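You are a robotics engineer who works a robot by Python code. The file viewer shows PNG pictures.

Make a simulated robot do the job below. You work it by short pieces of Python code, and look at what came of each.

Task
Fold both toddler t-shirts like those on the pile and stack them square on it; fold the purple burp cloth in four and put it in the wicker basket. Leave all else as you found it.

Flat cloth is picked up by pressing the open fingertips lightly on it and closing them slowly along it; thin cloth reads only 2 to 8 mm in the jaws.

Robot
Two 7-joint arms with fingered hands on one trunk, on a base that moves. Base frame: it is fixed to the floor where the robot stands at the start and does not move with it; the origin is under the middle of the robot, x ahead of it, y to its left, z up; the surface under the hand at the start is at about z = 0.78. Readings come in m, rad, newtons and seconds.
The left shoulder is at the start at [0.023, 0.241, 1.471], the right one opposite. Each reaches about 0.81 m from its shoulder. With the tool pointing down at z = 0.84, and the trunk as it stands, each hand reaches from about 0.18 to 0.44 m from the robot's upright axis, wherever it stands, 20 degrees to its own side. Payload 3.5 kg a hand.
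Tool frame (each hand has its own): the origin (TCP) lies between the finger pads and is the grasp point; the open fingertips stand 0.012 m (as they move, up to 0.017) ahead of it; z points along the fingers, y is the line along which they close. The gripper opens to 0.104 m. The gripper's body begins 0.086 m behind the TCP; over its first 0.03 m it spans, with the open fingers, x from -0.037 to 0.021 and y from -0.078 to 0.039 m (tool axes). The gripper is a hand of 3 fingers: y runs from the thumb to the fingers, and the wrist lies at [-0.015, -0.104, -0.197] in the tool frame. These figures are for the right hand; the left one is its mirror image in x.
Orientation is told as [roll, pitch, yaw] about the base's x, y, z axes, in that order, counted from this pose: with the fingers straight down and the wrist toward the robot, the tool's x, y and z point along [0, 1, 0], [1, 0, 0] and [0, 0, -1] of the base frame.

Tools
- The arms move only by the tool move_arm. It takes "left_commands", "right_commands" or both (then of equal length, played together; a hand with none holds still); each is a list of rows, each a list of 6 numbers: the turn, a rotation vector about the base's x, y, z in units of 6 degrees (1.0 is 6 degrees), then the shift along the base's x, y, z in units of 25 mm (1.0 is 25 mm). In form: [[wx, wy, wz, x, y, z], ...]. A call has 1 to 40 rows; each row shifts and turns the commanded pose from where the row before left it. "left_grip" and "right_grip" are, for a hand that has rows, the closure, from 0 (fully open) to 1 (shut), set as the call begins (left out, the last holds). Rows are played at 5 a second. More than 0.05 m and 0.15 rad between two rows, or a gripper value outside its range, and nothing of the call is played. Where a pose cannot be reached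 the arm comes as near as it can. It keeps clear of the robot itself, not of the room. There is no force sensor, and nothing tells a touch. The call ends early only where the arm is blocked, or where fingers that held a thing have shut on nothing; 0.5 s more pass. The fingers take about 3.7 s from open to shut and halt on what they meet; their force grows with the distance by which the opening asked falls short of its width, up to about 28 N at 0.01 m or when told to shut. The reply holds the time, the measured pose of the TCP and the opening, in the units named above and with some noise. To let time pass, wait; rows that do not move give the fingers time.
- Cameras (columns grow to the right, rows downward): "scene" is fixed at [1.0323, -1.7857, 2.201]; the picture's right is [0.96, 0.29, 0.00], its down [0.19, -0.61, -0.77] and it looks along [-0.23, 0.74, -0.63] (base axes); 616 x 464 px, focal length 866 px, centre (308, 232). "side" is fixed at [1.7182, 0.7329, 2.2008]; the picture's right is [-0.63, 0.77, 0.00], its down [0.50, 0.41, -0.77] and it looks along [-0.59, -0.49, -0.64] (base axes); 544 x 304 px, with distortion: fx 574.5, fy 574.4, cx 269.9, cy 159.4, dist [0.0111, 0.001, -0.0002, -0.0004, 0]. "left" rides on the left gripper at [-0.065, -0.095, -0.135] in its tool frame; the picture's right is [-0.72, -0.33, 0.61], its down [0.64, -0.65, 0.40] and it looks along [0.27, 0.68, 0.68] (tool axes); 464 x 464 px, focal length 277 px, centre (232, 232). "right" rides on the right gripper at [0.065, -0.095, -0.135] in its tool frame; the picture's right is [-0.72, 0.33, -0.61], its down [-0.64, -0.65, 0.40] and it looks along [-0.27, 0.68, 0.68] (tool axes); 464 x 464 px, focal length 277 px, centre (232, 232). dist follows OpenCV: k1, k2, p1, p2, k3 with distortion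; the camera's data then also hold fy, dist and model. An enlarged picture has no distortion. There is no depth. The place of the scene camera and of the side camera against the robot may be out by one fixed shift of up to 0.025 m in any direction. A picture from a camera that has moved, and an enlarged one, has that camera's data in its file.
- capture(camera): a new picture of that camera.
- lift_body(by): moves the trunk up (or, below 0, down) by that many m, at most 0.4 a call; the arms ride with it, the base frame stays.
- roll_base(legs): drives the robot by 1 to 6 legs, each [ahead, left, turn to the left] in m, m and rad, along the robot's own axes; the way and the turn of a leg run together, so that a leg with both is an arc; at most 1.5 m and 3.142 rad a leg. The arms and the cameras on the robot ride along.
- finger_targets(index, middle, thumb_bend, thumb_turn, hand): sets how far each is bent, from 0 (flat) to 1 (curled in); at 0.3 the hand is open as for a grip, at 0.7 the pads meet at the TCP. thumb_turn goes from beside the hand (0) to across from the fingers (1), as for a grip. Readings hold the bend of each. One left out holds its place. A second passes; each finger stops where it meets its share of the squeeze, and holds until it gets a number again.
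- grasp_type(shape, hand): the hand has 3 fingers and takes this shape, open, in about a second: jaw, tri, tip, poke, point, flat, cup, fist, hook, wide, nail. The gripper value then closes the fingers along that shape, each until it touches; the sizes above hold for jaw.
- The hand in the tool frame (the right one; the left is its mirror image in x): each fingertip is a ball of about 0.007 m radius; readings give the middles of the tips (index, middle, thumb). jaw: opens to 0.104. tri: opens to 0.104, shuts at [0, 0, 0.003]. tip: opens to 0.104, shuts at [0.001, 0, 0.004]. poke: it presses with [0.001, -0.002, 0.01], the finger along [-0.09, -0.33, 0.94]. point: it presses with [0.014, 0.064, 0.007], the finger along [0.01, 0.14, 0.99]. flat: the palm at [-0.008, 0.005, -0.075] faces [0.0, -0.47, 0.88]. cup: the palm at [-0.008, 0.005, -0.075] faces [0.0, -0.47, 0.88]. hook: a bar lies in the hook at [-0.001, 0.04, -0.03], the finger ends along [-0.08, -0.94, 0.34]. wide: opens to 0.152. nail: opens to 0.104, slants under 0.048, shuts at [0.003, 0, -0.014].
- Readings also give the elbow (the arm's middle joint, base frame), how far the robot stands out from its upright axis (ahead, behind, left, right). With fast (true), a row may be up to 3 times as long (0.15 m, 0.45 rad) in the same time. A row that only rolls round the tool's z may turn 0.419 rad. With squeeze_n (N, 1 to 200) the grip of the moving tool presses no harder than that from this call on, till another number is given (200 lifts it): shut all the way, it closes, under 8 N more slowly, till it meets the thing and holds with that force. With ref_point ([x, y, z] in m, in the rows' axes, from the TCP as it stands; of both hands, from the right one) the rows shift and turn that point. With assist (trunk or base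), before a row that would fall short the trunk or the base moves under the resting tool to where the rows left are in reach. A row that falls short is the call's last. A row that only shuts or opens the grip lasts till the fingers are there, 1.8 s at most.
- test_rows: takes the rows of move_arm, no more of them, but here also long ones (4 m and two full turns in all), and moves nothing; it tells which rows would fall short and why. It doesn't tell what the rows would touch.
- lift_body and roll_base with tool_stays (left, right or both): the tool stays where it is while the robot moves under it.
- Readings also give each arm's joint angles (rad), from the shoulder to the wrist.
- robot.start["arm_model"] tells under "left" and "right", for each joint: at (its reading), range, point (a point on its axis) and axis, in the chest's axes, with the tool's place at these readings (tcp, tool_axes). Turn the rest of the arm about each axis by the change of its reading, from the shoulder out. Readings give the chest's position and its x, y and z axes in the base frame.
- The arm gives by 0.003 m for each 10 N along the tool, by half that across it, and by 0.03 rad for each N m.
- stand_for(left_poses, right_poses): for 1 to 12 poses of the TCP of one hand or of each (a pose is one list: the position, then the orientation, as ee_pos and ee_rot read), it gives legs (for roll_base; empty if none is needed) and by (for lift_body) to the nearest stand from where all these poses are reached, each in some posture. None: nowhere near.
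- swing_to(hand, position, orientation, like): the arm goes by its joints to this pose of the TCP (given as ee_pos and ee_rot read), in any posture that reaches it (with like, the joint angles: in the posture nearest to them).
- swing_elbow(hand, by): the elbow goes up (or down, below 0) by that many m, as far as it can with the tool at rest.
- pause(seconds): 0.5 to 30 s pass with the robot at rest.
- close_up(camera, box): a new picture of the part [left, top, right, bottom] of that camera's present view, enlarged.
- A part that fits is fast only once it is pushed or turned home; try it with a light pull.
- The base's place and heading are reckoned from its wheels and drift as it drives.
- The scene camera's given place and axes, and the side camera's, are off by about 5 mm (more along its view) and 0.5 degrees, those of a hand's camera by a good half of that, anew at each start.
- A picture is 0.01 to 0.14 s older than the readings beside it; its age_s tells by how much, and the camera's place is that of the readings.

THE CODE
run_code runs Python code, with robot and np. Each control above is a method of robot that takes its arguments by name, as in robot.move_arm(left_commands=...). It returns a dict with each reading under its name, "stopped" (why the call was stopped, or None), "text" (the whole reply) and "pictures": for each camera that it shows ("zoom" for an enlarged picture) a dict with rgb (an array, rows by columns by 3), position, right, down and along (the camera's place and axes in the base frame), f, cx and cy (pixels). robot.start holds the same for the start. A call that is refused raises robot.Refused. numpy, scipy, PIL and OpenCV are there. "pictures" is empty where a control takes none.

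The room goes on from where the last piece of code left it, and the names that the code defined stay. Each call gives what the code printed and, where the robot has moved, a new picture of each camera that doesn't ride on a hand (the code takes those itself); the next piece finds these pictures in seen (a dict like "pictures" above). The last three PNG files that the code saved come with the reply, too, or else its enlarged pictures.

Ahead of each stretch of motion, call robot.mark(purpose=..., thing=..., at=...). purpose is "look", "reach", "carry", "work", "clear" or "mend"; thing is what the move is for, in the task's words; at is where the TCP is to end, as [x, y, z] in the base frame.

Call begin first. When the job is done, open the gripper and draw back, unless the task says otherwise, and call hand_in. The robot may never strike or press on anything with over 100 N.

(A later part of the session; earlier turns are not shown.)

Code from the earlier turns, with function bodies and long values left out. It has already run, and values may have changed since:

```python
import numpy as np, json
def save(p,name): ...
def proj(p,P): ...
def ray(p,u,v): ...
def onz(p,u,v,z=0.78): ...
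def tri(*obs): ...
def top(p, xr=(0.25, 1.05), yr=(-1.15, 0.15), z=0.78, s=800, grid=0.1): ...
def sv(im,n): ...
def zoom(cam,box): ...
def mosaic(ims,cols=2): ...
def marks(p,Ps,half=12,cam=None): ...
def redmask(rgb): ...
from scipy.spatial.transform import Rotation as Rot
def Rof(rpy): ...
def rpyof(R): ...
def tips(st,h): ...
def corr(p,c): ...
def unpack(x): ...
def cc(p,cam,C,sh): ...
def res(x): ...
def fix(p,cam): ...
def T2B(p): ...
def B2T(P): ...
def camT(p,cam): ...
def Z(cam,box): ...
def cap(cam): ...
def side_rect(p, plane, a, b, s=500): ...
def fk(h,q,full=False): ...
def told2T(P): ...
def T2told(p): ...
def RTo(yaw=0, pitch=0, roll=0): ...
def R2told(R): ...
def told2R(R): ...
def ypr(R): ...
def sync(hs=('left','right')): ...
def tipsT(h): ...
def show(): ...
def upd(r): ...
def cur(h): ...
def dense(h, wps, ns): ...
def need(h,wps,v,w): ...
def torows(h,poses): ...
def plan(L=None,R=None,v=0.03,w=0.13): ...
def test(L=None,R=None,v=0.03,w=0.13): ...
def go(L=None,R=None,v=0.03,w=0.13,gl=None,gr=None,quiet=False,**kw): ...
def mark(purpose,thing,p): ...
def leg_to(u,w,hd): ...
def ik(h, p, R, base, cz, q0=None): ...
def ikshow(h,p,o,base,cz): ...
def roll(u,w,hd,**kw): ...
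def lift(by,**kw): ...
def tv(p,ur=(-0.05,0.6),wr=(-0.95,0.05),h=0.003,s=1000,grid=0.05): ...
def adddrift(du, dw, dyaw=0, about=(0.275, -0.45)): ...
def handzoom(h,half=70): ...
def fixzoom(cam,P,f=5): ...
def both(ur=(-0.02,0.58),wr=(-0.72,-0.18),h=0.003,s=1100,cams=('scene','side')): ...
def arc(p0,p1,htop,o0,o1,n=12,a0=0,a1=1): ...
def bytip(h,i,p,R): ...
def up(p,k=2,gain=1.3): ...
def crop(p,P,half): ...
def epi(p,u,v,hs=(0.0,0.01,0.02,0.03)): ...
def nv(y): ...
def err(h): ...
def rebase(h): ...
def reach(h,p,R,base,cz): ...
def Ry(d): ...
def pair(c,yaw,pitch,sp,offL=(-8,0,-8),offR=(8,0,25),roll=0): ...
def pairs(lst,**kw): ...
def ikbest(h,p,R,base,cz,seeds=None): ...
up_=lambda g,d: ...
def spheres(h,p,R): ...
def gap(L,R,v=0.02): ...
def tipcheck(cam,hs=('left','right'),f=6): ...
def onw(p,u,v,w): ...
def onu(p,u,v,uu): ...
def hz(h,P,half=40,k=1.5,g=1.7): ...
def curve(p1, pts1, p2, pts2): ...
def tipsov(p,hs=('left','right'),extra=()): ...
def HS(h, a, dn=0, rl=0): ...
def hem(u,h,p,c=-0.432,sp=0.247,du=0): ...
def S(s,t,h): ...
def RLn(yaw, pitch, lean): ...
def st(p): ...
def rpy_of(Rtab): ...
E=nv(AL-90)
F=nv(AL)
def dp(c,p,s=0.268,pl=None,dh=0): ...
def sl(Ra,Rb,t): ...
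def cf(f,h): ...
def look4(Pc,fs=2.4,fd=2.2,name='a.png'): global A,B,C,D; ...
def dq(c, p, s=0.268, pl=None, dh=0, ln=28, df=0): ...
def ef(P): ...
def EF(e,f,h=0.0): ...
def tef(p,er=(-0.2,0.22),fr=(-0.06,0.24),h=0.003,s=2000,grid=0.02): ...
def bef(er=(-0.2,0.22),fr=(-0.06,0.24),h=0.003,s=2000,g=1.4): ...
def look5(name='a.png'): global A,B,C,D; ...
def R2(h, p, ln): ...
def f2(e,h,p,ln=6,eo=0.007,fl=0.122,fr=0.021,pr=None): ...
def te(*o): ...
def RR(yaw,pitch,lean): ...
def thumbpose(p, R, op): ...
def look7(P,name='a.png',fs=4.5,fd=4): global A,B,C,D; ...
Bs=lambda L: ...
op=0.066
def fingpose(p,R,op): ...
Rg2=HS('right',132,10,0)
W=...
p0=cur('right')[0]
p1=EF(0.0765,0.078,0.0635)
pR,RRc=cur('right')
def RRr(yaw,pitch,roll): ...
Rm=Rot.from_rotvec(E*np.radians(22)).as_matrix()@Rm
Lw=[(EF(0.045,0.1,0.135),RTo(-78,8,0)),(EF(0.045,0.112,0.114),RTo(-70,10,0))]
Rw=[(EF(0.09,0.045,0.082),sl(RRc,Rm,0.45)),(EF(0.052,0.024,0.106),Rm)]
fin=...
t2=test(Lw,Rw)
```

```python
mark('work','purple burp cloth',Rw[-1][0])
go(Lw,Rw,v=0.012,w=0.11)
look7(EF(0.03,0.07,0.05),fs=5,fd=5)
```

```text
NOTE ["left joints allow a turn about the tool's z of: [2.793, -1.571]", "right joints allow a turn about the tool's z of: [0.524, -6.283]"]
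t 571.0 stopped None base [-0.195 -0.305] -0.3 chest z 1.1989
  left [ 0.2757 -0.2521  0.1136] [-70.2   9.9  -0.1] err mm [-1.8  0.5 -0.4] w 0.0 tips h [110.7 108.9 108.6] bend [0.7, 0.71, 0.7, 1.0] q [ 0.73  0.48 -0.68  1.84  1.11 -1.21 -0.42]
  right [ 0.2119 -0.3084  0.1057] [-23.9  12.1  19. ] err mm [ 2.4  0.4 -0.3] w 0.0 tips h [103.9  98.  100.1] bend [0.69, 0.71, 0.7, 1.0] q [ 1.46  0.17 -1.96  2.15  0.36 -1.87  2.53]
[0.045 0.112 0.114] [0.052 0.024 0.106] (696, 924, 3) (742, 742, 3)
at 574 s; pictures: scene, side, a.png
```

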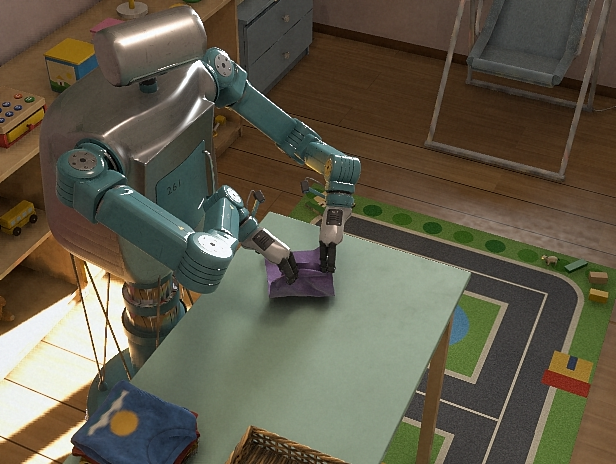

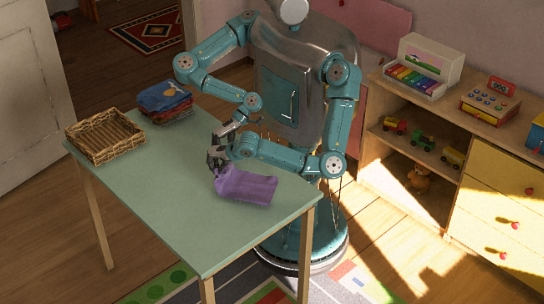

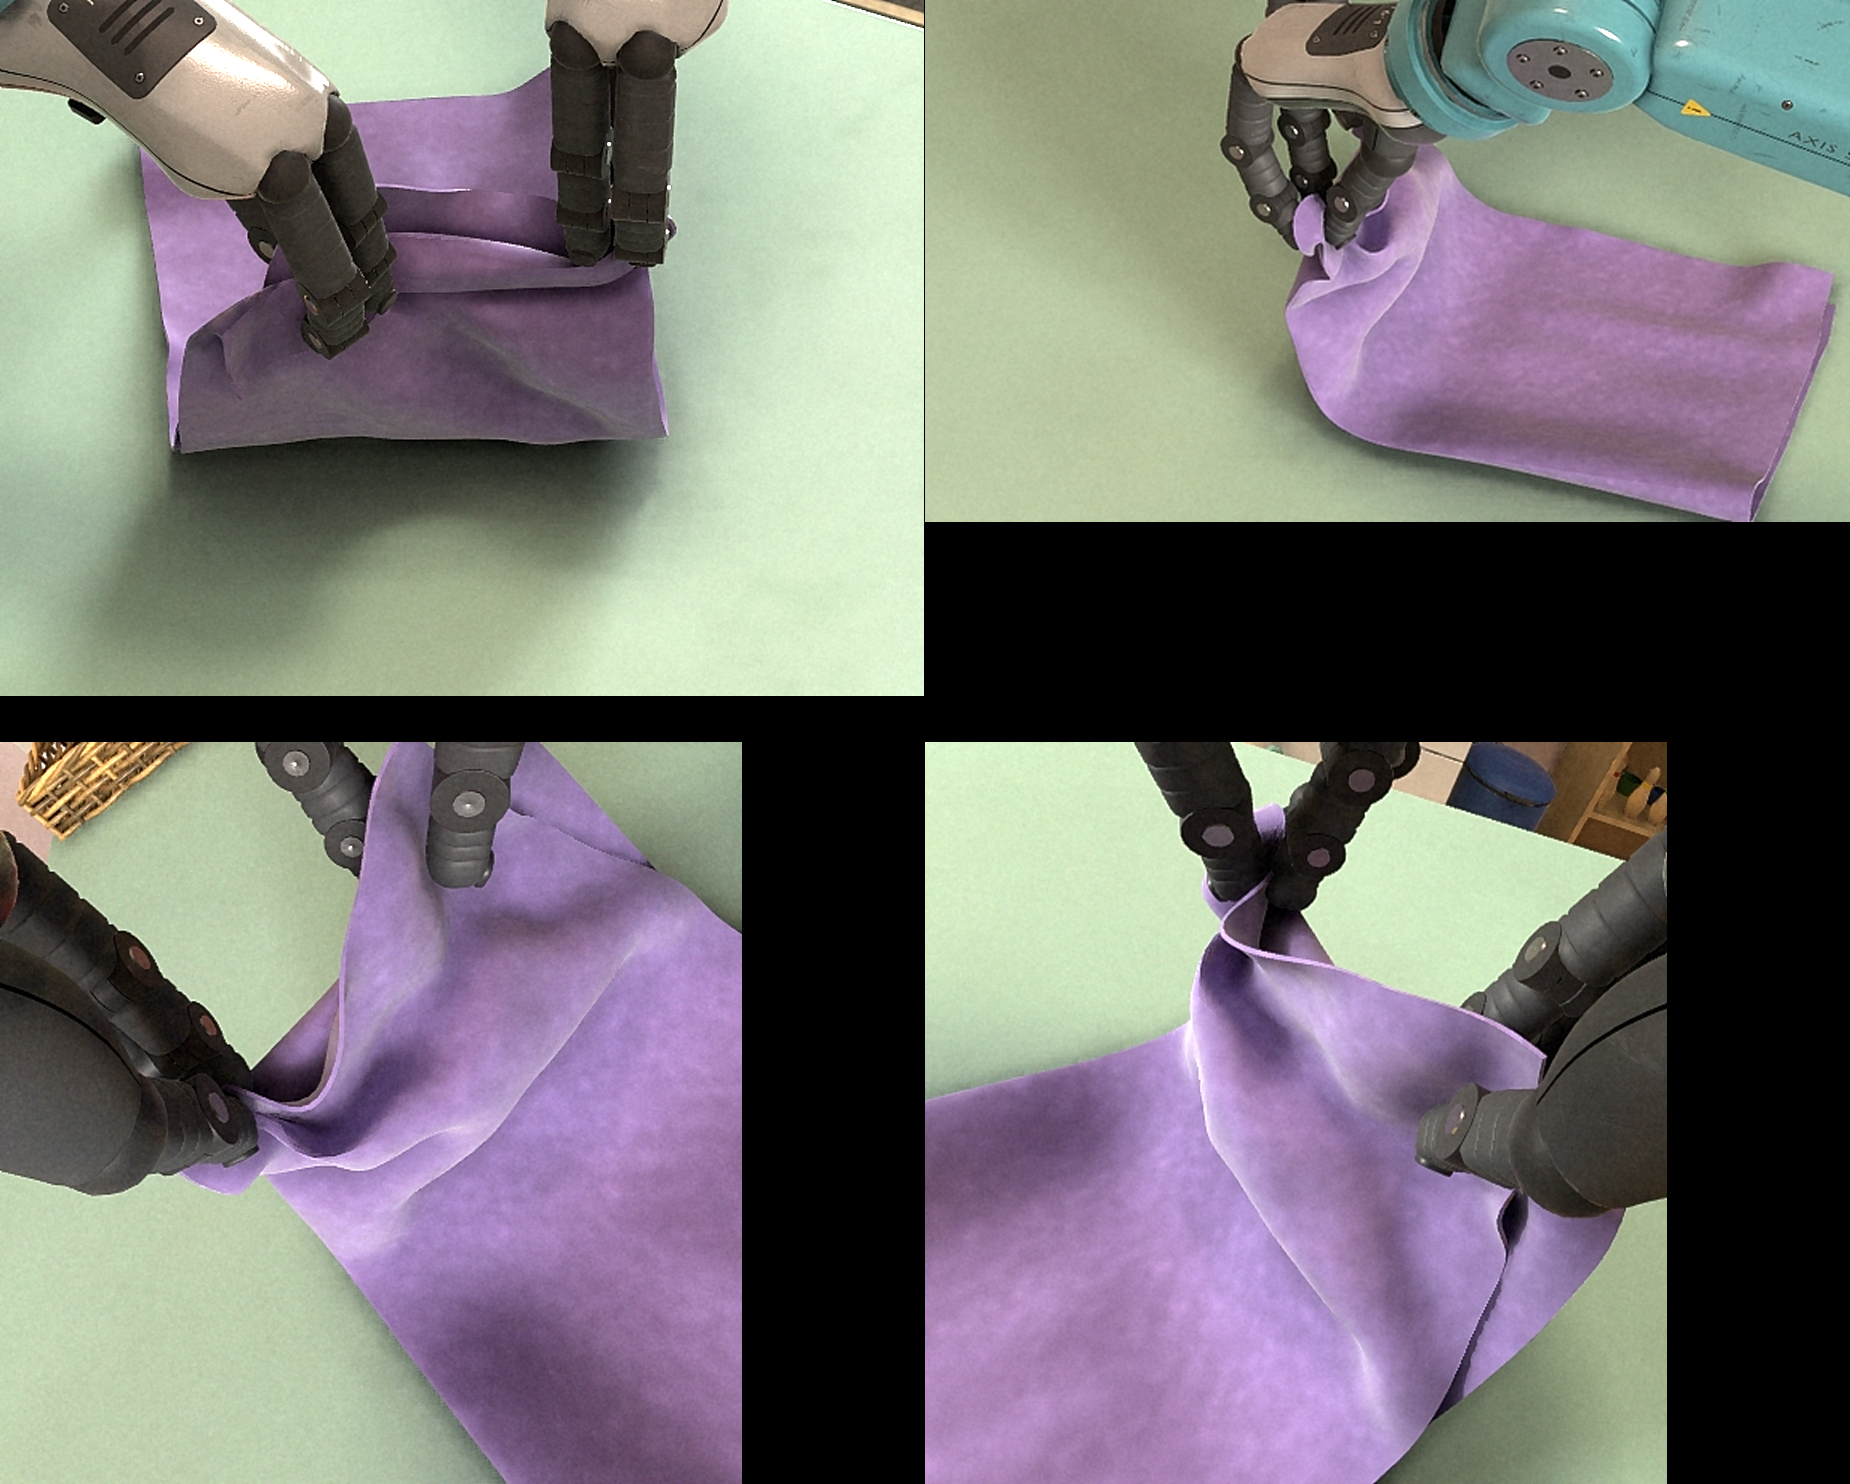

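```python
pR=cur('right')[0]
a1=up(fixzoom('scene',pR-[0,0,0.02],6),2.2,2.2); d1=hz('right',pR-[0,0,0.03]-F*0.02,110,2,1.4); c1=hz('left',pR-[0,0,0.02],90,2,1.4)
sv(a1['rgb'],'a.png'); sv(mosaic([c1,d1]),'b.png'); sv(bef((-0.22,0.14),(-0.06,0.2)),'c.png')
```

```text
at 576 s; pictures: a.png, b.png, c.png
```

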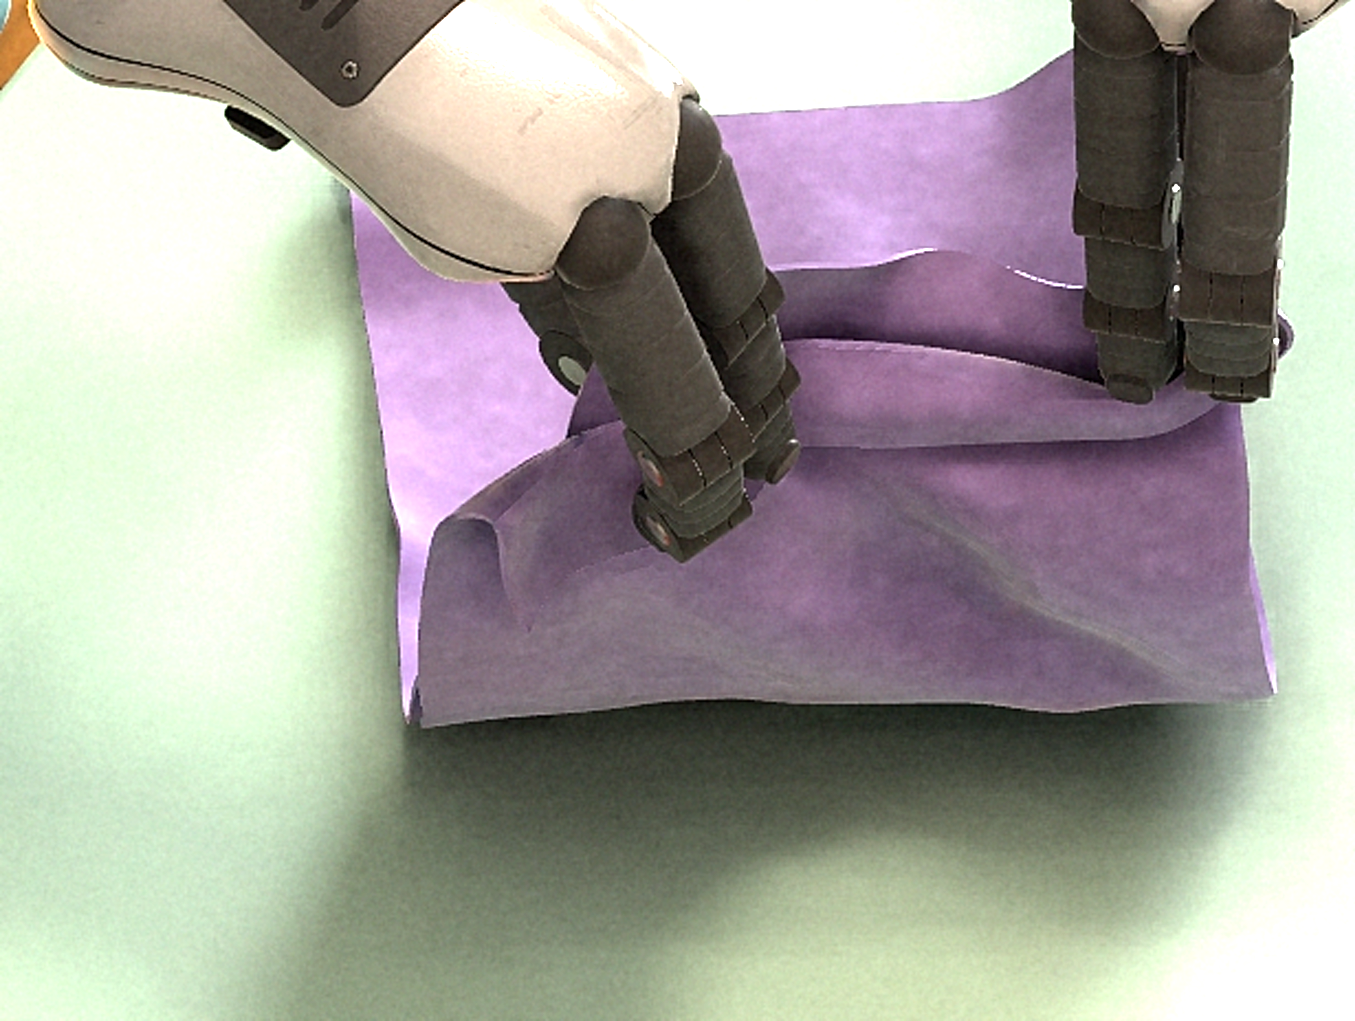

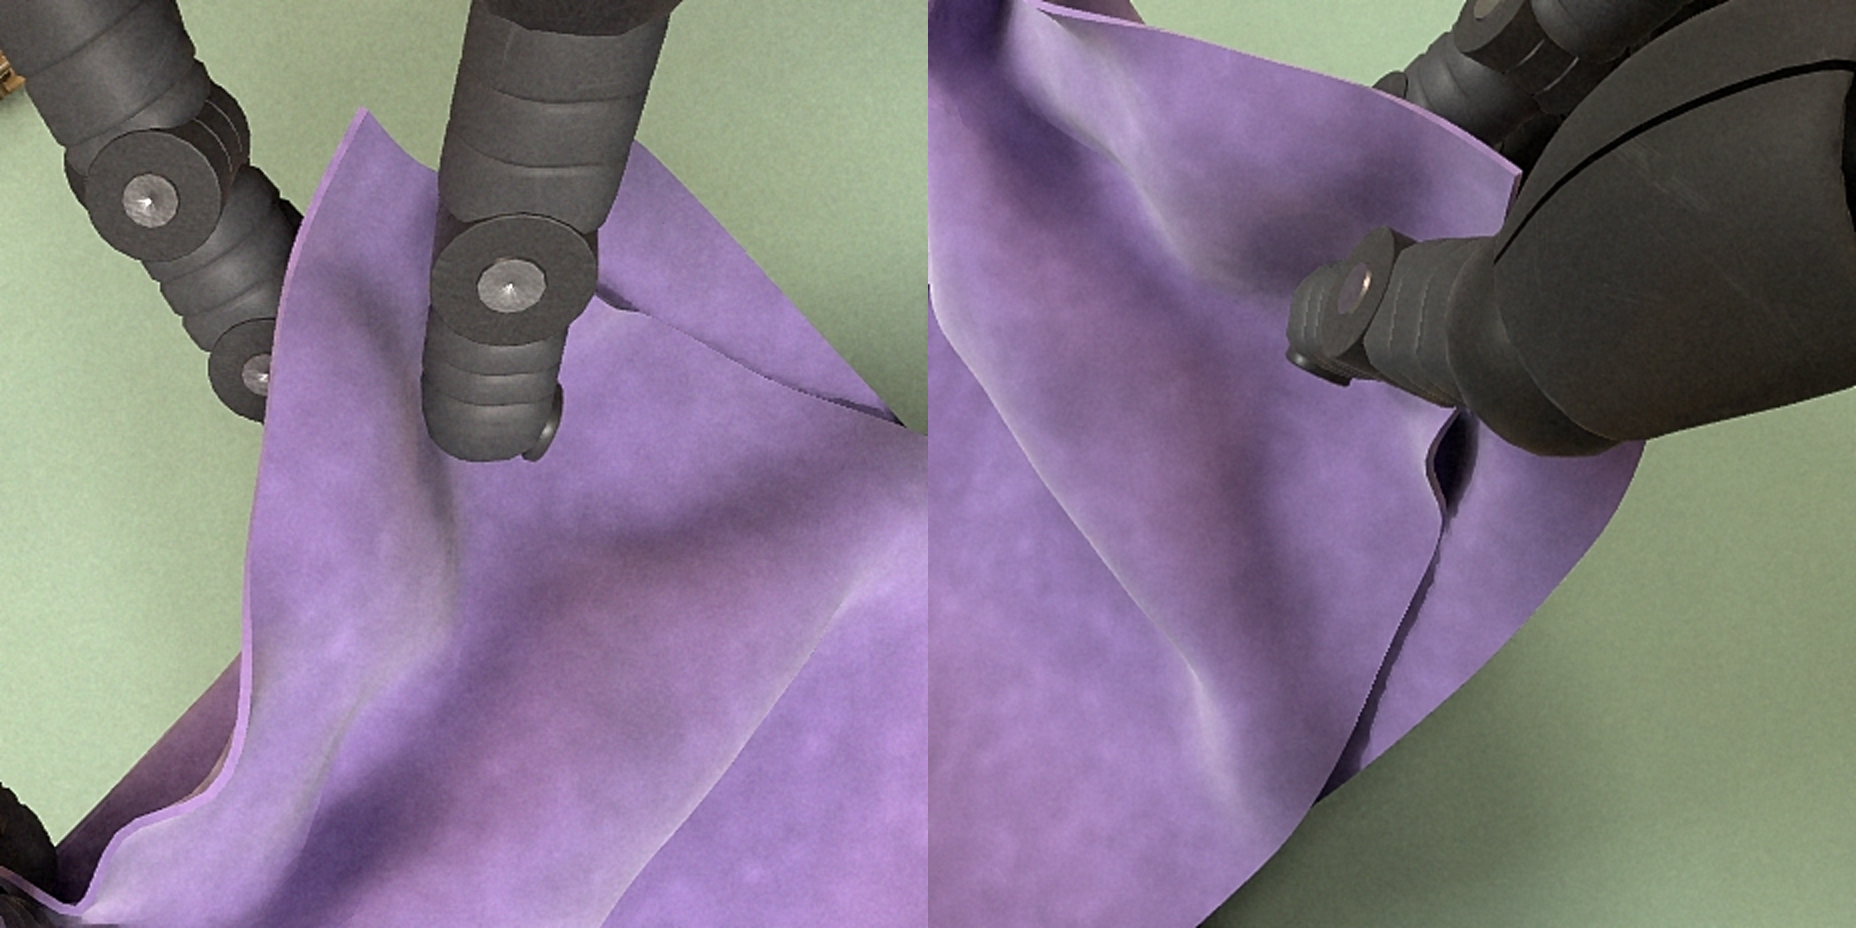

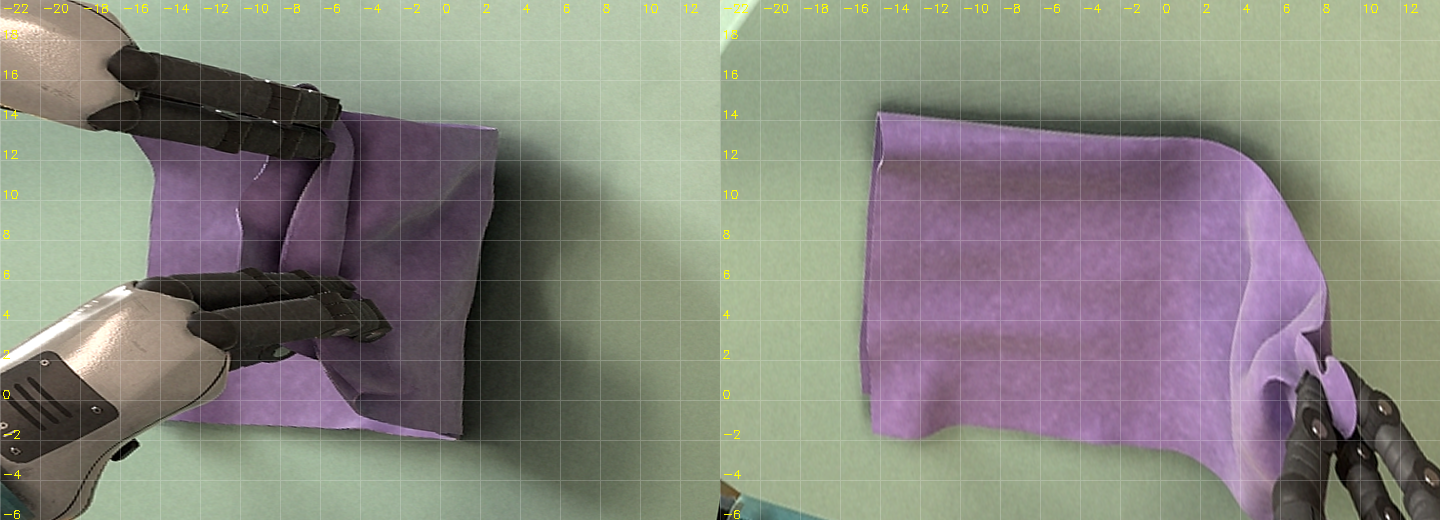

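```python
for yaw,pi,ro in ((-5,25,10),(5,20,15),(10,12,15),(0,5,10)):
    fin=[((EF(-0.03,0.116,0.095),RTo(-68,20,0)),(EF(-0.025,0.028,0.092),RTo(yaw-8,pi*0.5,ro))),((EF(-0.09,0.12,0.062),RTo(-68,30,0)),(EF(-0.085,0.032,0.06),RTo(yaw-3,pi*0.8,ro))),((EF(-0.118,0.122,0.035),RTo(-68,35,0)),(EF(-0.118,0.034,0.027),RTo(yaw,pi,ro)))]
    print(yaw,pi,ro); t3=test([x[0] for x in fin],[x[1] for x in fin]); g3=gap([x[0] for x in fin],[x[1] for x in fin])
def told(p,R): return [float(x) for x in T2told(p)]+[float(x) for x in rpy_of(R)]
```

```text
-5 25 10
TEST 8 right hand would fall short: row 2, 3, 4, 5, 6, 7, 8 (row 2: the arm would meet the robot's body; short by 0.01 m and 0.035 rad; the last pose is in reach with the trunk moved by 0.05 m; with assist the robot looks for a place from which the rows are in reach)
left fingertips at the last pose, as now bent (base frame): [[0.572, -0.197, 0.812], [0.588, -0.192, 0.812], [0.575, -0.186, 0.806]]
right fingertips at the last pose, as now bent (base frame): [[0.507, -0.226, 0.804], [0.502, -0.243, 0.799], [0.492, -0.23, 0.797]]
min gap 0.024 at row 3 of 11 [6, 6]
5 20 15
TEST 8 right hand would fall short: row 3, 4, 5, 6, 7, 8 (row 3: the arm would meet the robot's body; short by 0.016 m and 0.07 rad; the last pose is in reach with the trunk moved by 0.05 m; with assist the robot looks for a place from which the rows are in reach)
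left fingertips at the last pose, as now bent (base frame): [[0.572, -0.197, 0.812], [0.588, -0.192, 0.812], [0.575, -0.186, 0.806]]
right fingertips at the last pose, as now bent (base frame): [[0.506, -0.225, 0.804], [0.504, -0.242, 0.798], [0.492, -0.231, 0.798]]
min gap 0.019 at row 3 of 11 [6, 6]
10 12 15
TEST 9 right hand would fall short: row 6, 7, 8, 9 (row 6: the arm would meet the robot's body; short by 0.013 m and 0.017 rad; the last pose is in reach with the trunk moved by 0.05 m; with assist the robot looks for a place from which the rows are in reach)
left fingertips at the last pose, as now bent (base frame): [[0.572, -0.197, 0.812], [0.588, -0.192, 0.812], [0.576, -0.186, 0.806]]
right fingertips at the last pose, as now bent (base frame): [[0.505, -0.224, 0.803], [0.504, -0.242, 0.798], [0.491, -0.232, 0.799]]
min gap 0.015 at row 3 of 11 [6, 6]
0 5 10
TEST 8 right hand would fall short: row 6, 7, 8 (row 6: the arm would meet the robot's body; short by 0.013 m and 0.017 rad; the last pose is in reach with the trunk moved by 0.05 m; with assist the robot looks for a place from which the rows are in reach)
left fingertips at the last pose, as now bent (base frame): [[0.572, -0.197, 0.812], [0.588, -0.192, 0.812], [0.575, -0.186, 0.806]]
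right fingertips at the last pose, as now bent (base frame): [[0.506, -0.225, 0.801], [0.501, -0.243, 0.798], [0.49, -0.23, 0.8]]
min gap 0.018 at row 3 of 11 [6, 6]
at 576 s; pictures: scene, side
```

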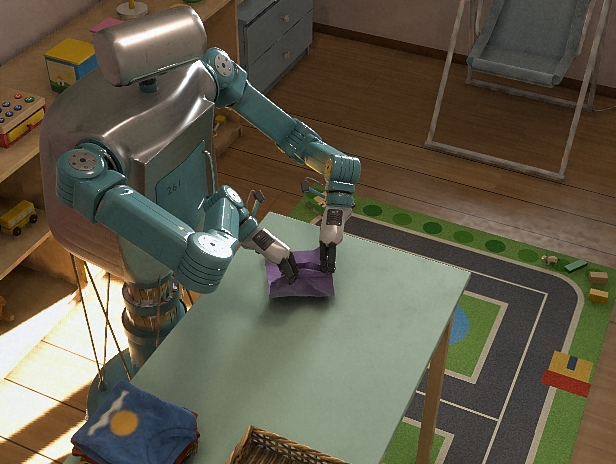

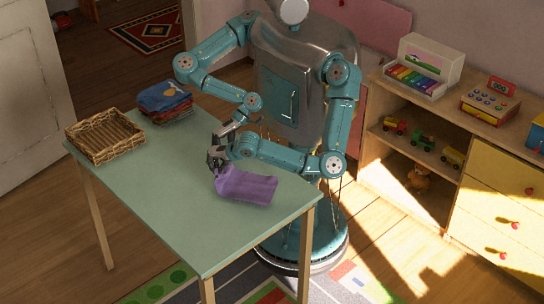

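```python
mark('work','purple burp cloth',EF(-0.118,0.034,0.027))
roll(-0.305,-0.275,0,tool_stays='both'); sync()
sv(mosaic([tipcheck('scene'),tipcheck('side')]),'a.png')
print(ef(cur('left')[0]),ef(cur('right')[0]))
for yaw,pi,ro in ((-10,30,10),(-5,22,10)):
    fin=[((EF(-0.03,0.116,0.095),RTo(-68,20,0)),(EF(-0.025,0.028,0.092),RTo(yaw-8,pi*0.6,ro))),((EF(-0.09,0.12,0.062),RTo(-68,30,0)),(EF(-0.085,0.032,0.06),RTo(yaw-3,pi*0.8,ro))),((EF(-0.118,0.122,0.035),RTo(-68,35,0)),(EF(-0.118,0.034,0.027),RTo(yaw,pi,ro)))]
    print(yaw,pi,ro); t3=test([x[0] for x in fin],[x[1] for x in fin]); g3=gap([x[0] for x in fin],[x[1] for x in fin])
```

```text
t 579.4 stopped None base [-0.313 -0.277] 0.4 chest z 1.199
  left [ 0.2752 -0.2498  0.1133] [-69.9   9.9  -0.4] err mm [-2.4  2.8 -0.7] w 0.0 tips h [108.9 110.3 108.2] bend [0.7, 0.71, 0.7, 1.0] q [ 1.01  0.22 -0.7   1.21  1.19 -1.17 -0.7 ]
  right [ 0.2099 -0.3065  0.1061] [-23.8  12.2  18.9] err mm [0.5 2.4 0.1] w 0.0 tips h [104.3  98.4 100.5] bend [0.69, 0.71, 0.7, 1.0] q [ 1.55  0.32 -1.94  1.91  0.38 -1.51  2.36]
[0.0414 0.1117 0.1133] [0.0503 0.0257 0.1061]
-10 30 10
TEST 8 every row is in reach
left fingertips at the last pose, as now bent (base frame): [[0.572, -0.2, 0.812], [0.588, -0.194, 0.812], [0.575, -0.189, 0.807]]
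right fingertips at the last pose, as now bent (base frame): [[0.506, -0.227, 0.804], [0.5, -0.244, 0.801], [0.492, -0.23, 0.797]]
min gap 0.028 at row 3 of 11 [6, 6]
-5 22 10
TEST 8 every row is in reach
left fingertips at the last pose, as now bent (base frame): [[0.572, -0.2, 0.812], [0.588, -0.194, 0.812], [0.575, -0.189, 0.807]]
right fingertips at the last pose, as now bent (base frame): [[0.505, -0.226, 0.804], [0.501, -0.243, 0.8], [0.491, -0.23, 0.798]]
min gap 0.024 at row 3 of 11 [6, 6]
at 582 s; pictures: scene, side, a.png
```

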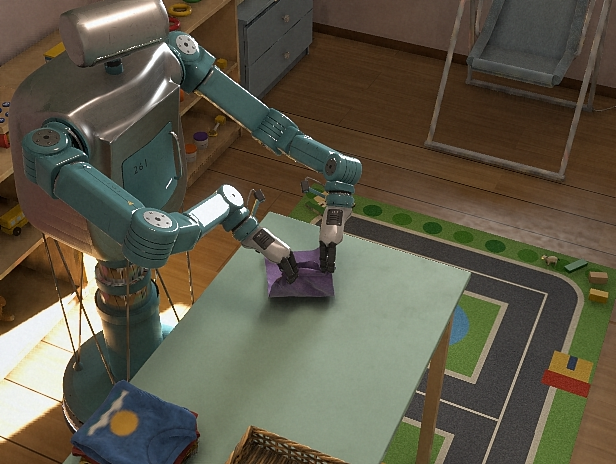

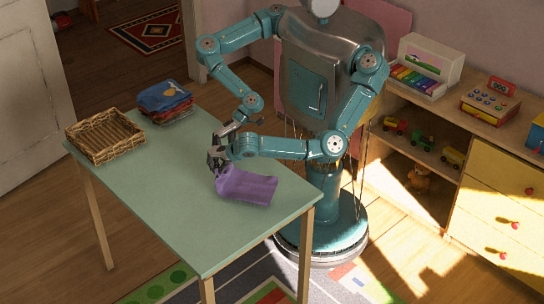

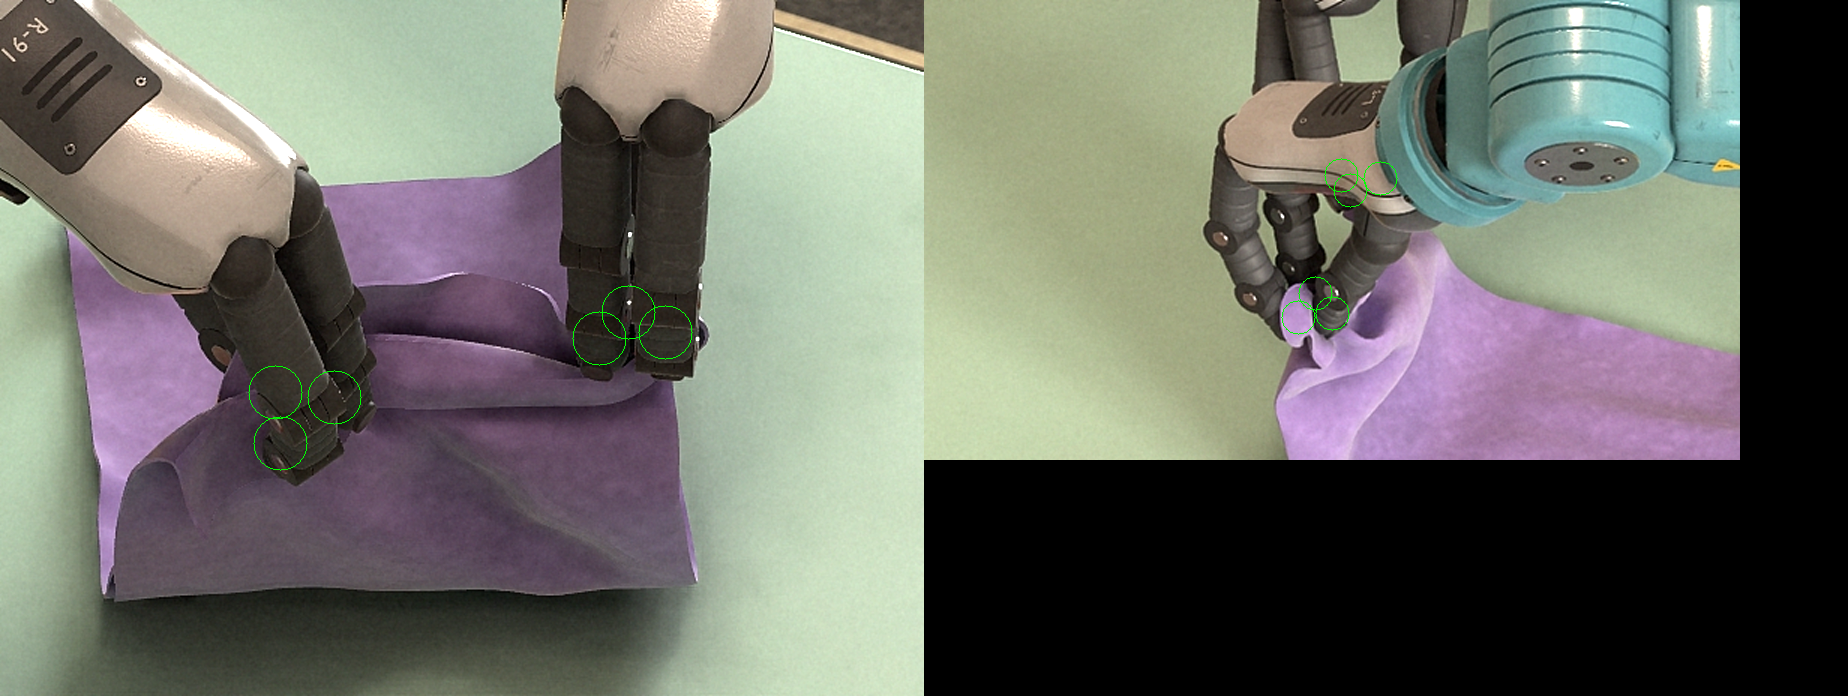

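```python
fin=[((EF(-0.025,0.116,0.098),RTo(-66,20,0)),(EF(-0.02,0.028,0.094),RTo(-20,18,12))),((EF(-0.075,0.119,0.068),RTo(-64,30,0)),(EF(-0.073,0.031,0.065),RTo(-15,25,10))),((EF(-0.107,0.121,0.038),RTo(-62,36,0)),(EF(-0.108,0.033,0.036),RTo(-12,31,10)))]
Lw=[x[0] for x in fin]; Rw=[x[1] for x in fin]
t3=test(Lw,Rw); g3=gap(Lw,Rw)
if 'every row' in t3['text'] and g3>0.008:
    go(Lw,Rw,v=0.012,w=0.1)
    look7(EF(-0.08,0.065,0.02),fs=6,fd=6); sv(bef((-0.22,0.08),(-0.06,0.2),0.005,2400),'b.png')
```

```text
TEST 8 every row is in reach
left fingertips at the last pose, as now bent (base frame): [[0.576, -0.211, 0.815], [0.592, -0.203, 0.815], [0.578, -0.199, 0.809]]
right fingertips at the last pose, as now bent (base frame): [[0.51, -0.237, 0.814], [0.504, -0.253, 0.81], [0.496, -0.239, 0.806]]
min gap 0.030 at row 0 of 11 [6, 6]
NOTE ["left joints allow a turn about the tool's z of: [2.443, -1.396]", "right joints allow a turn about the tool's z of: [0.698, -2.269]"]
t 588.9 stopped None base [-0.313 -0.277] 0.4 chest z 1.1989
  left [ 0.1964 -0.1236  0.0371] [-62.   35.8   0. ] err mm [-1.4 -0.6 -0.9] w 0.0 tips h [35.5 33.2 29.7] bend [0.7, 0.71, 0.7, 1.0] q [ 0.34  0.49 -0.28  1.49  1.72 -0.92 -1.33]
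  right [ 0.127  -0.1731  0.0365] [-12.5  30.7  10. ] err mm [ 1.9 -0.5  0.5] w 0.0 tips h [36.8 31.9 28.4] bend [0.67, 0.71, 0.7, 1.0] q [ 1.15 -0.2  -2.04  1.5  -0.04 -1.81  2.21]
[-0.107  0.121  0.038] [-0.108  0.033  0.036] (696, 924, 3) (742, 742, 3)
at 594 s; pictures: scene, side, a.png, b.png
```

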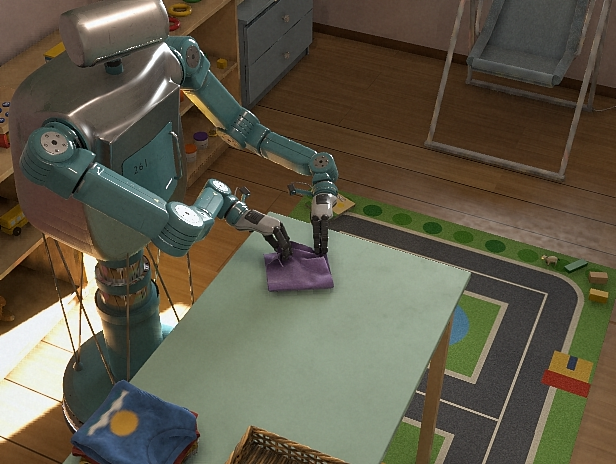

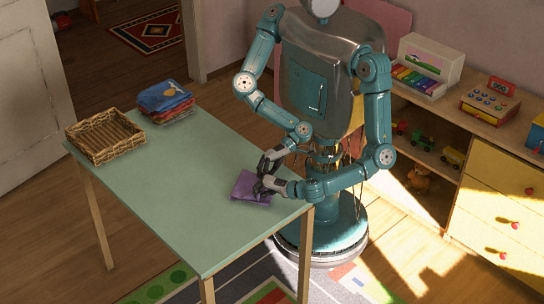

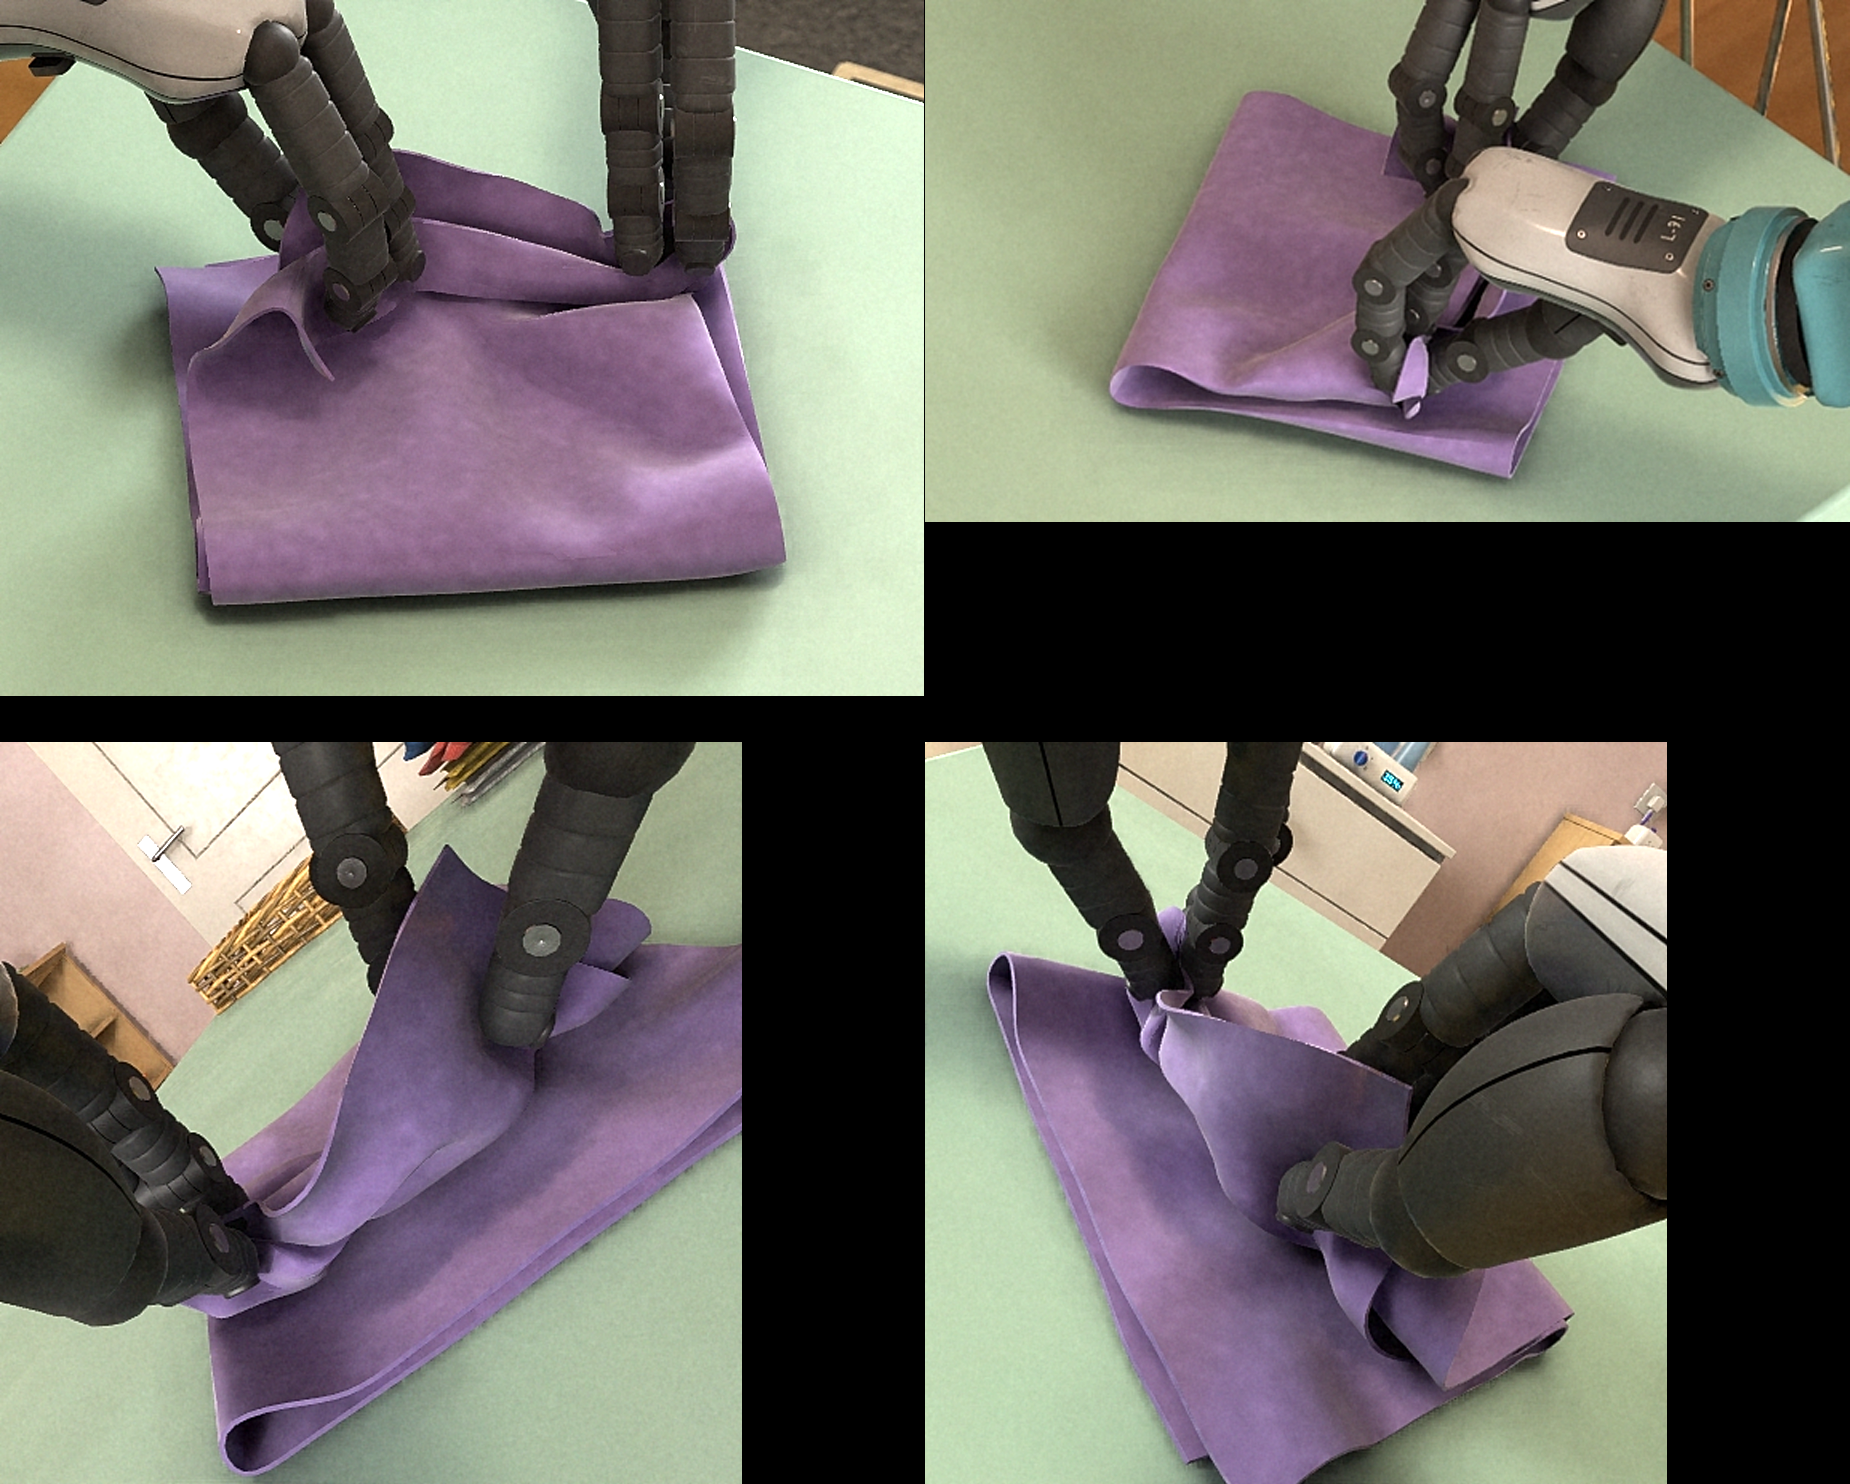

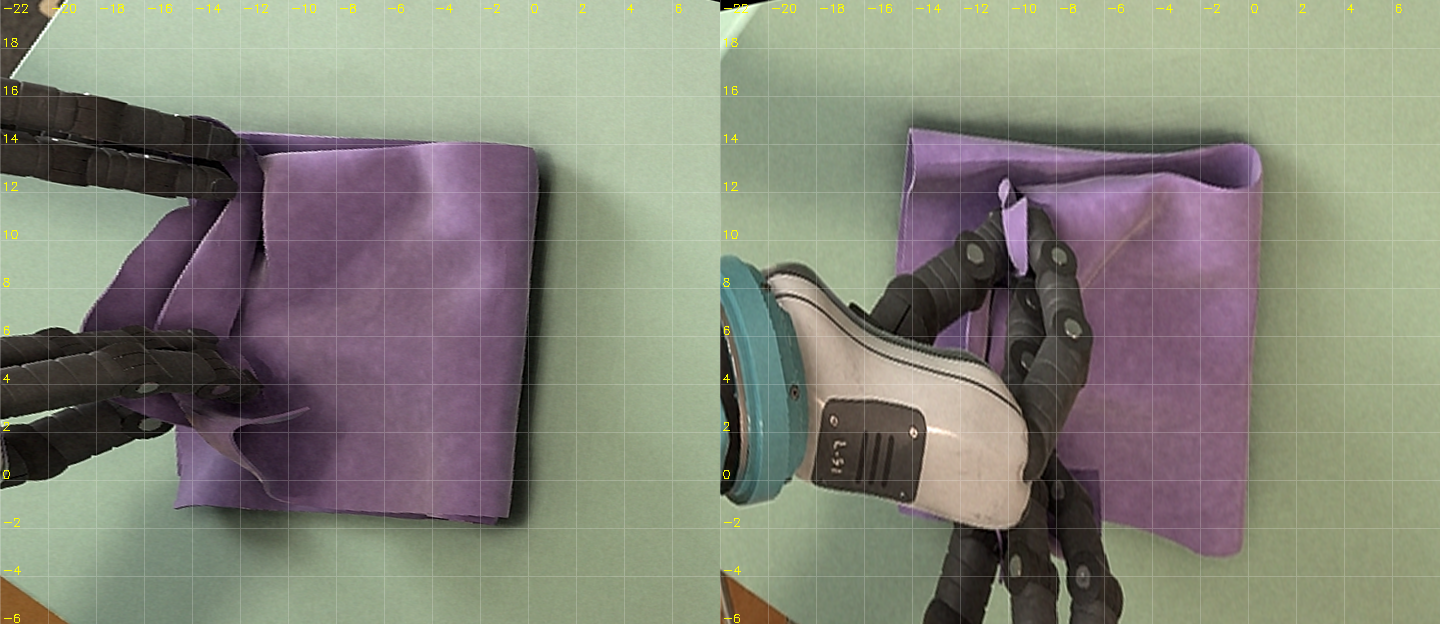

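```python
RLf=cur('left')[1]; RRf=cur('right')[1]
pl=EF(-0.120,0.124,0.034); pr=EF(-0.121,0.036,0.031)
mark('work','purple burp cloth',pr)
go([(pl,RLf)],[(pr,RRf)],v=0.005,quiet=True)
mark('clear','purple burp cloth',pr)
go([(pl-E*0.0004*k+[0,0,0.0004*k],RLf) for k in range(1,7)],[(pr-E*0.0004*k+[0,0,0.0003*k],RRf) for k in range(1,7)],gl=0.73,gr=0.73)
look7(EF(-0.1,0.065,0.02),fs=6,fd=6)
```

```text
NOTE ["left joints allow a turn about the tool's z of: [2.443, -1.571]", "right joints allow a turn about the tool's z of: [0.524, -2.269]"]
NOTE ["left joints allow a turn about the tool's z of: [2.443, -1.571]", "right joints allow a turn about the tool's z of: [0.349, -2.269]"]
t 598.0 stopped None base [-0.313 -0.277] 0.4 chest z 1.1984
  left [ 0.1918 -0.1085  0.0365] [-62.   36.2  -0. ] err mm [0.4 0.1 0.1] w 0.0281 tips h [45.3 45.6 21. ] bend [0.59, 0.59, 0.58, 1.0] q [ 0.32  0.52 -0.25  1.49  1.75 -0.95 -1.36]
  right [ 0.1192 -0.1591  0.0327] [-11.9  30.8  10. ] err mm [ 0.5 -0.8 -0.1] w 0.0279 tips h [41.  39.7 19.3] bend [0.59, 0.59, 0.6, 1.0] q [ 0.96 -0.17 -1.86  1.45 -0.3  -1.78  2.01]
[-0.1224  0.124   0.0364] [-0.1234  0.036   0.0328] (696, 924, 3) (742, 742, 3)
at 598 s; pictures: scene, side, a.png
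```

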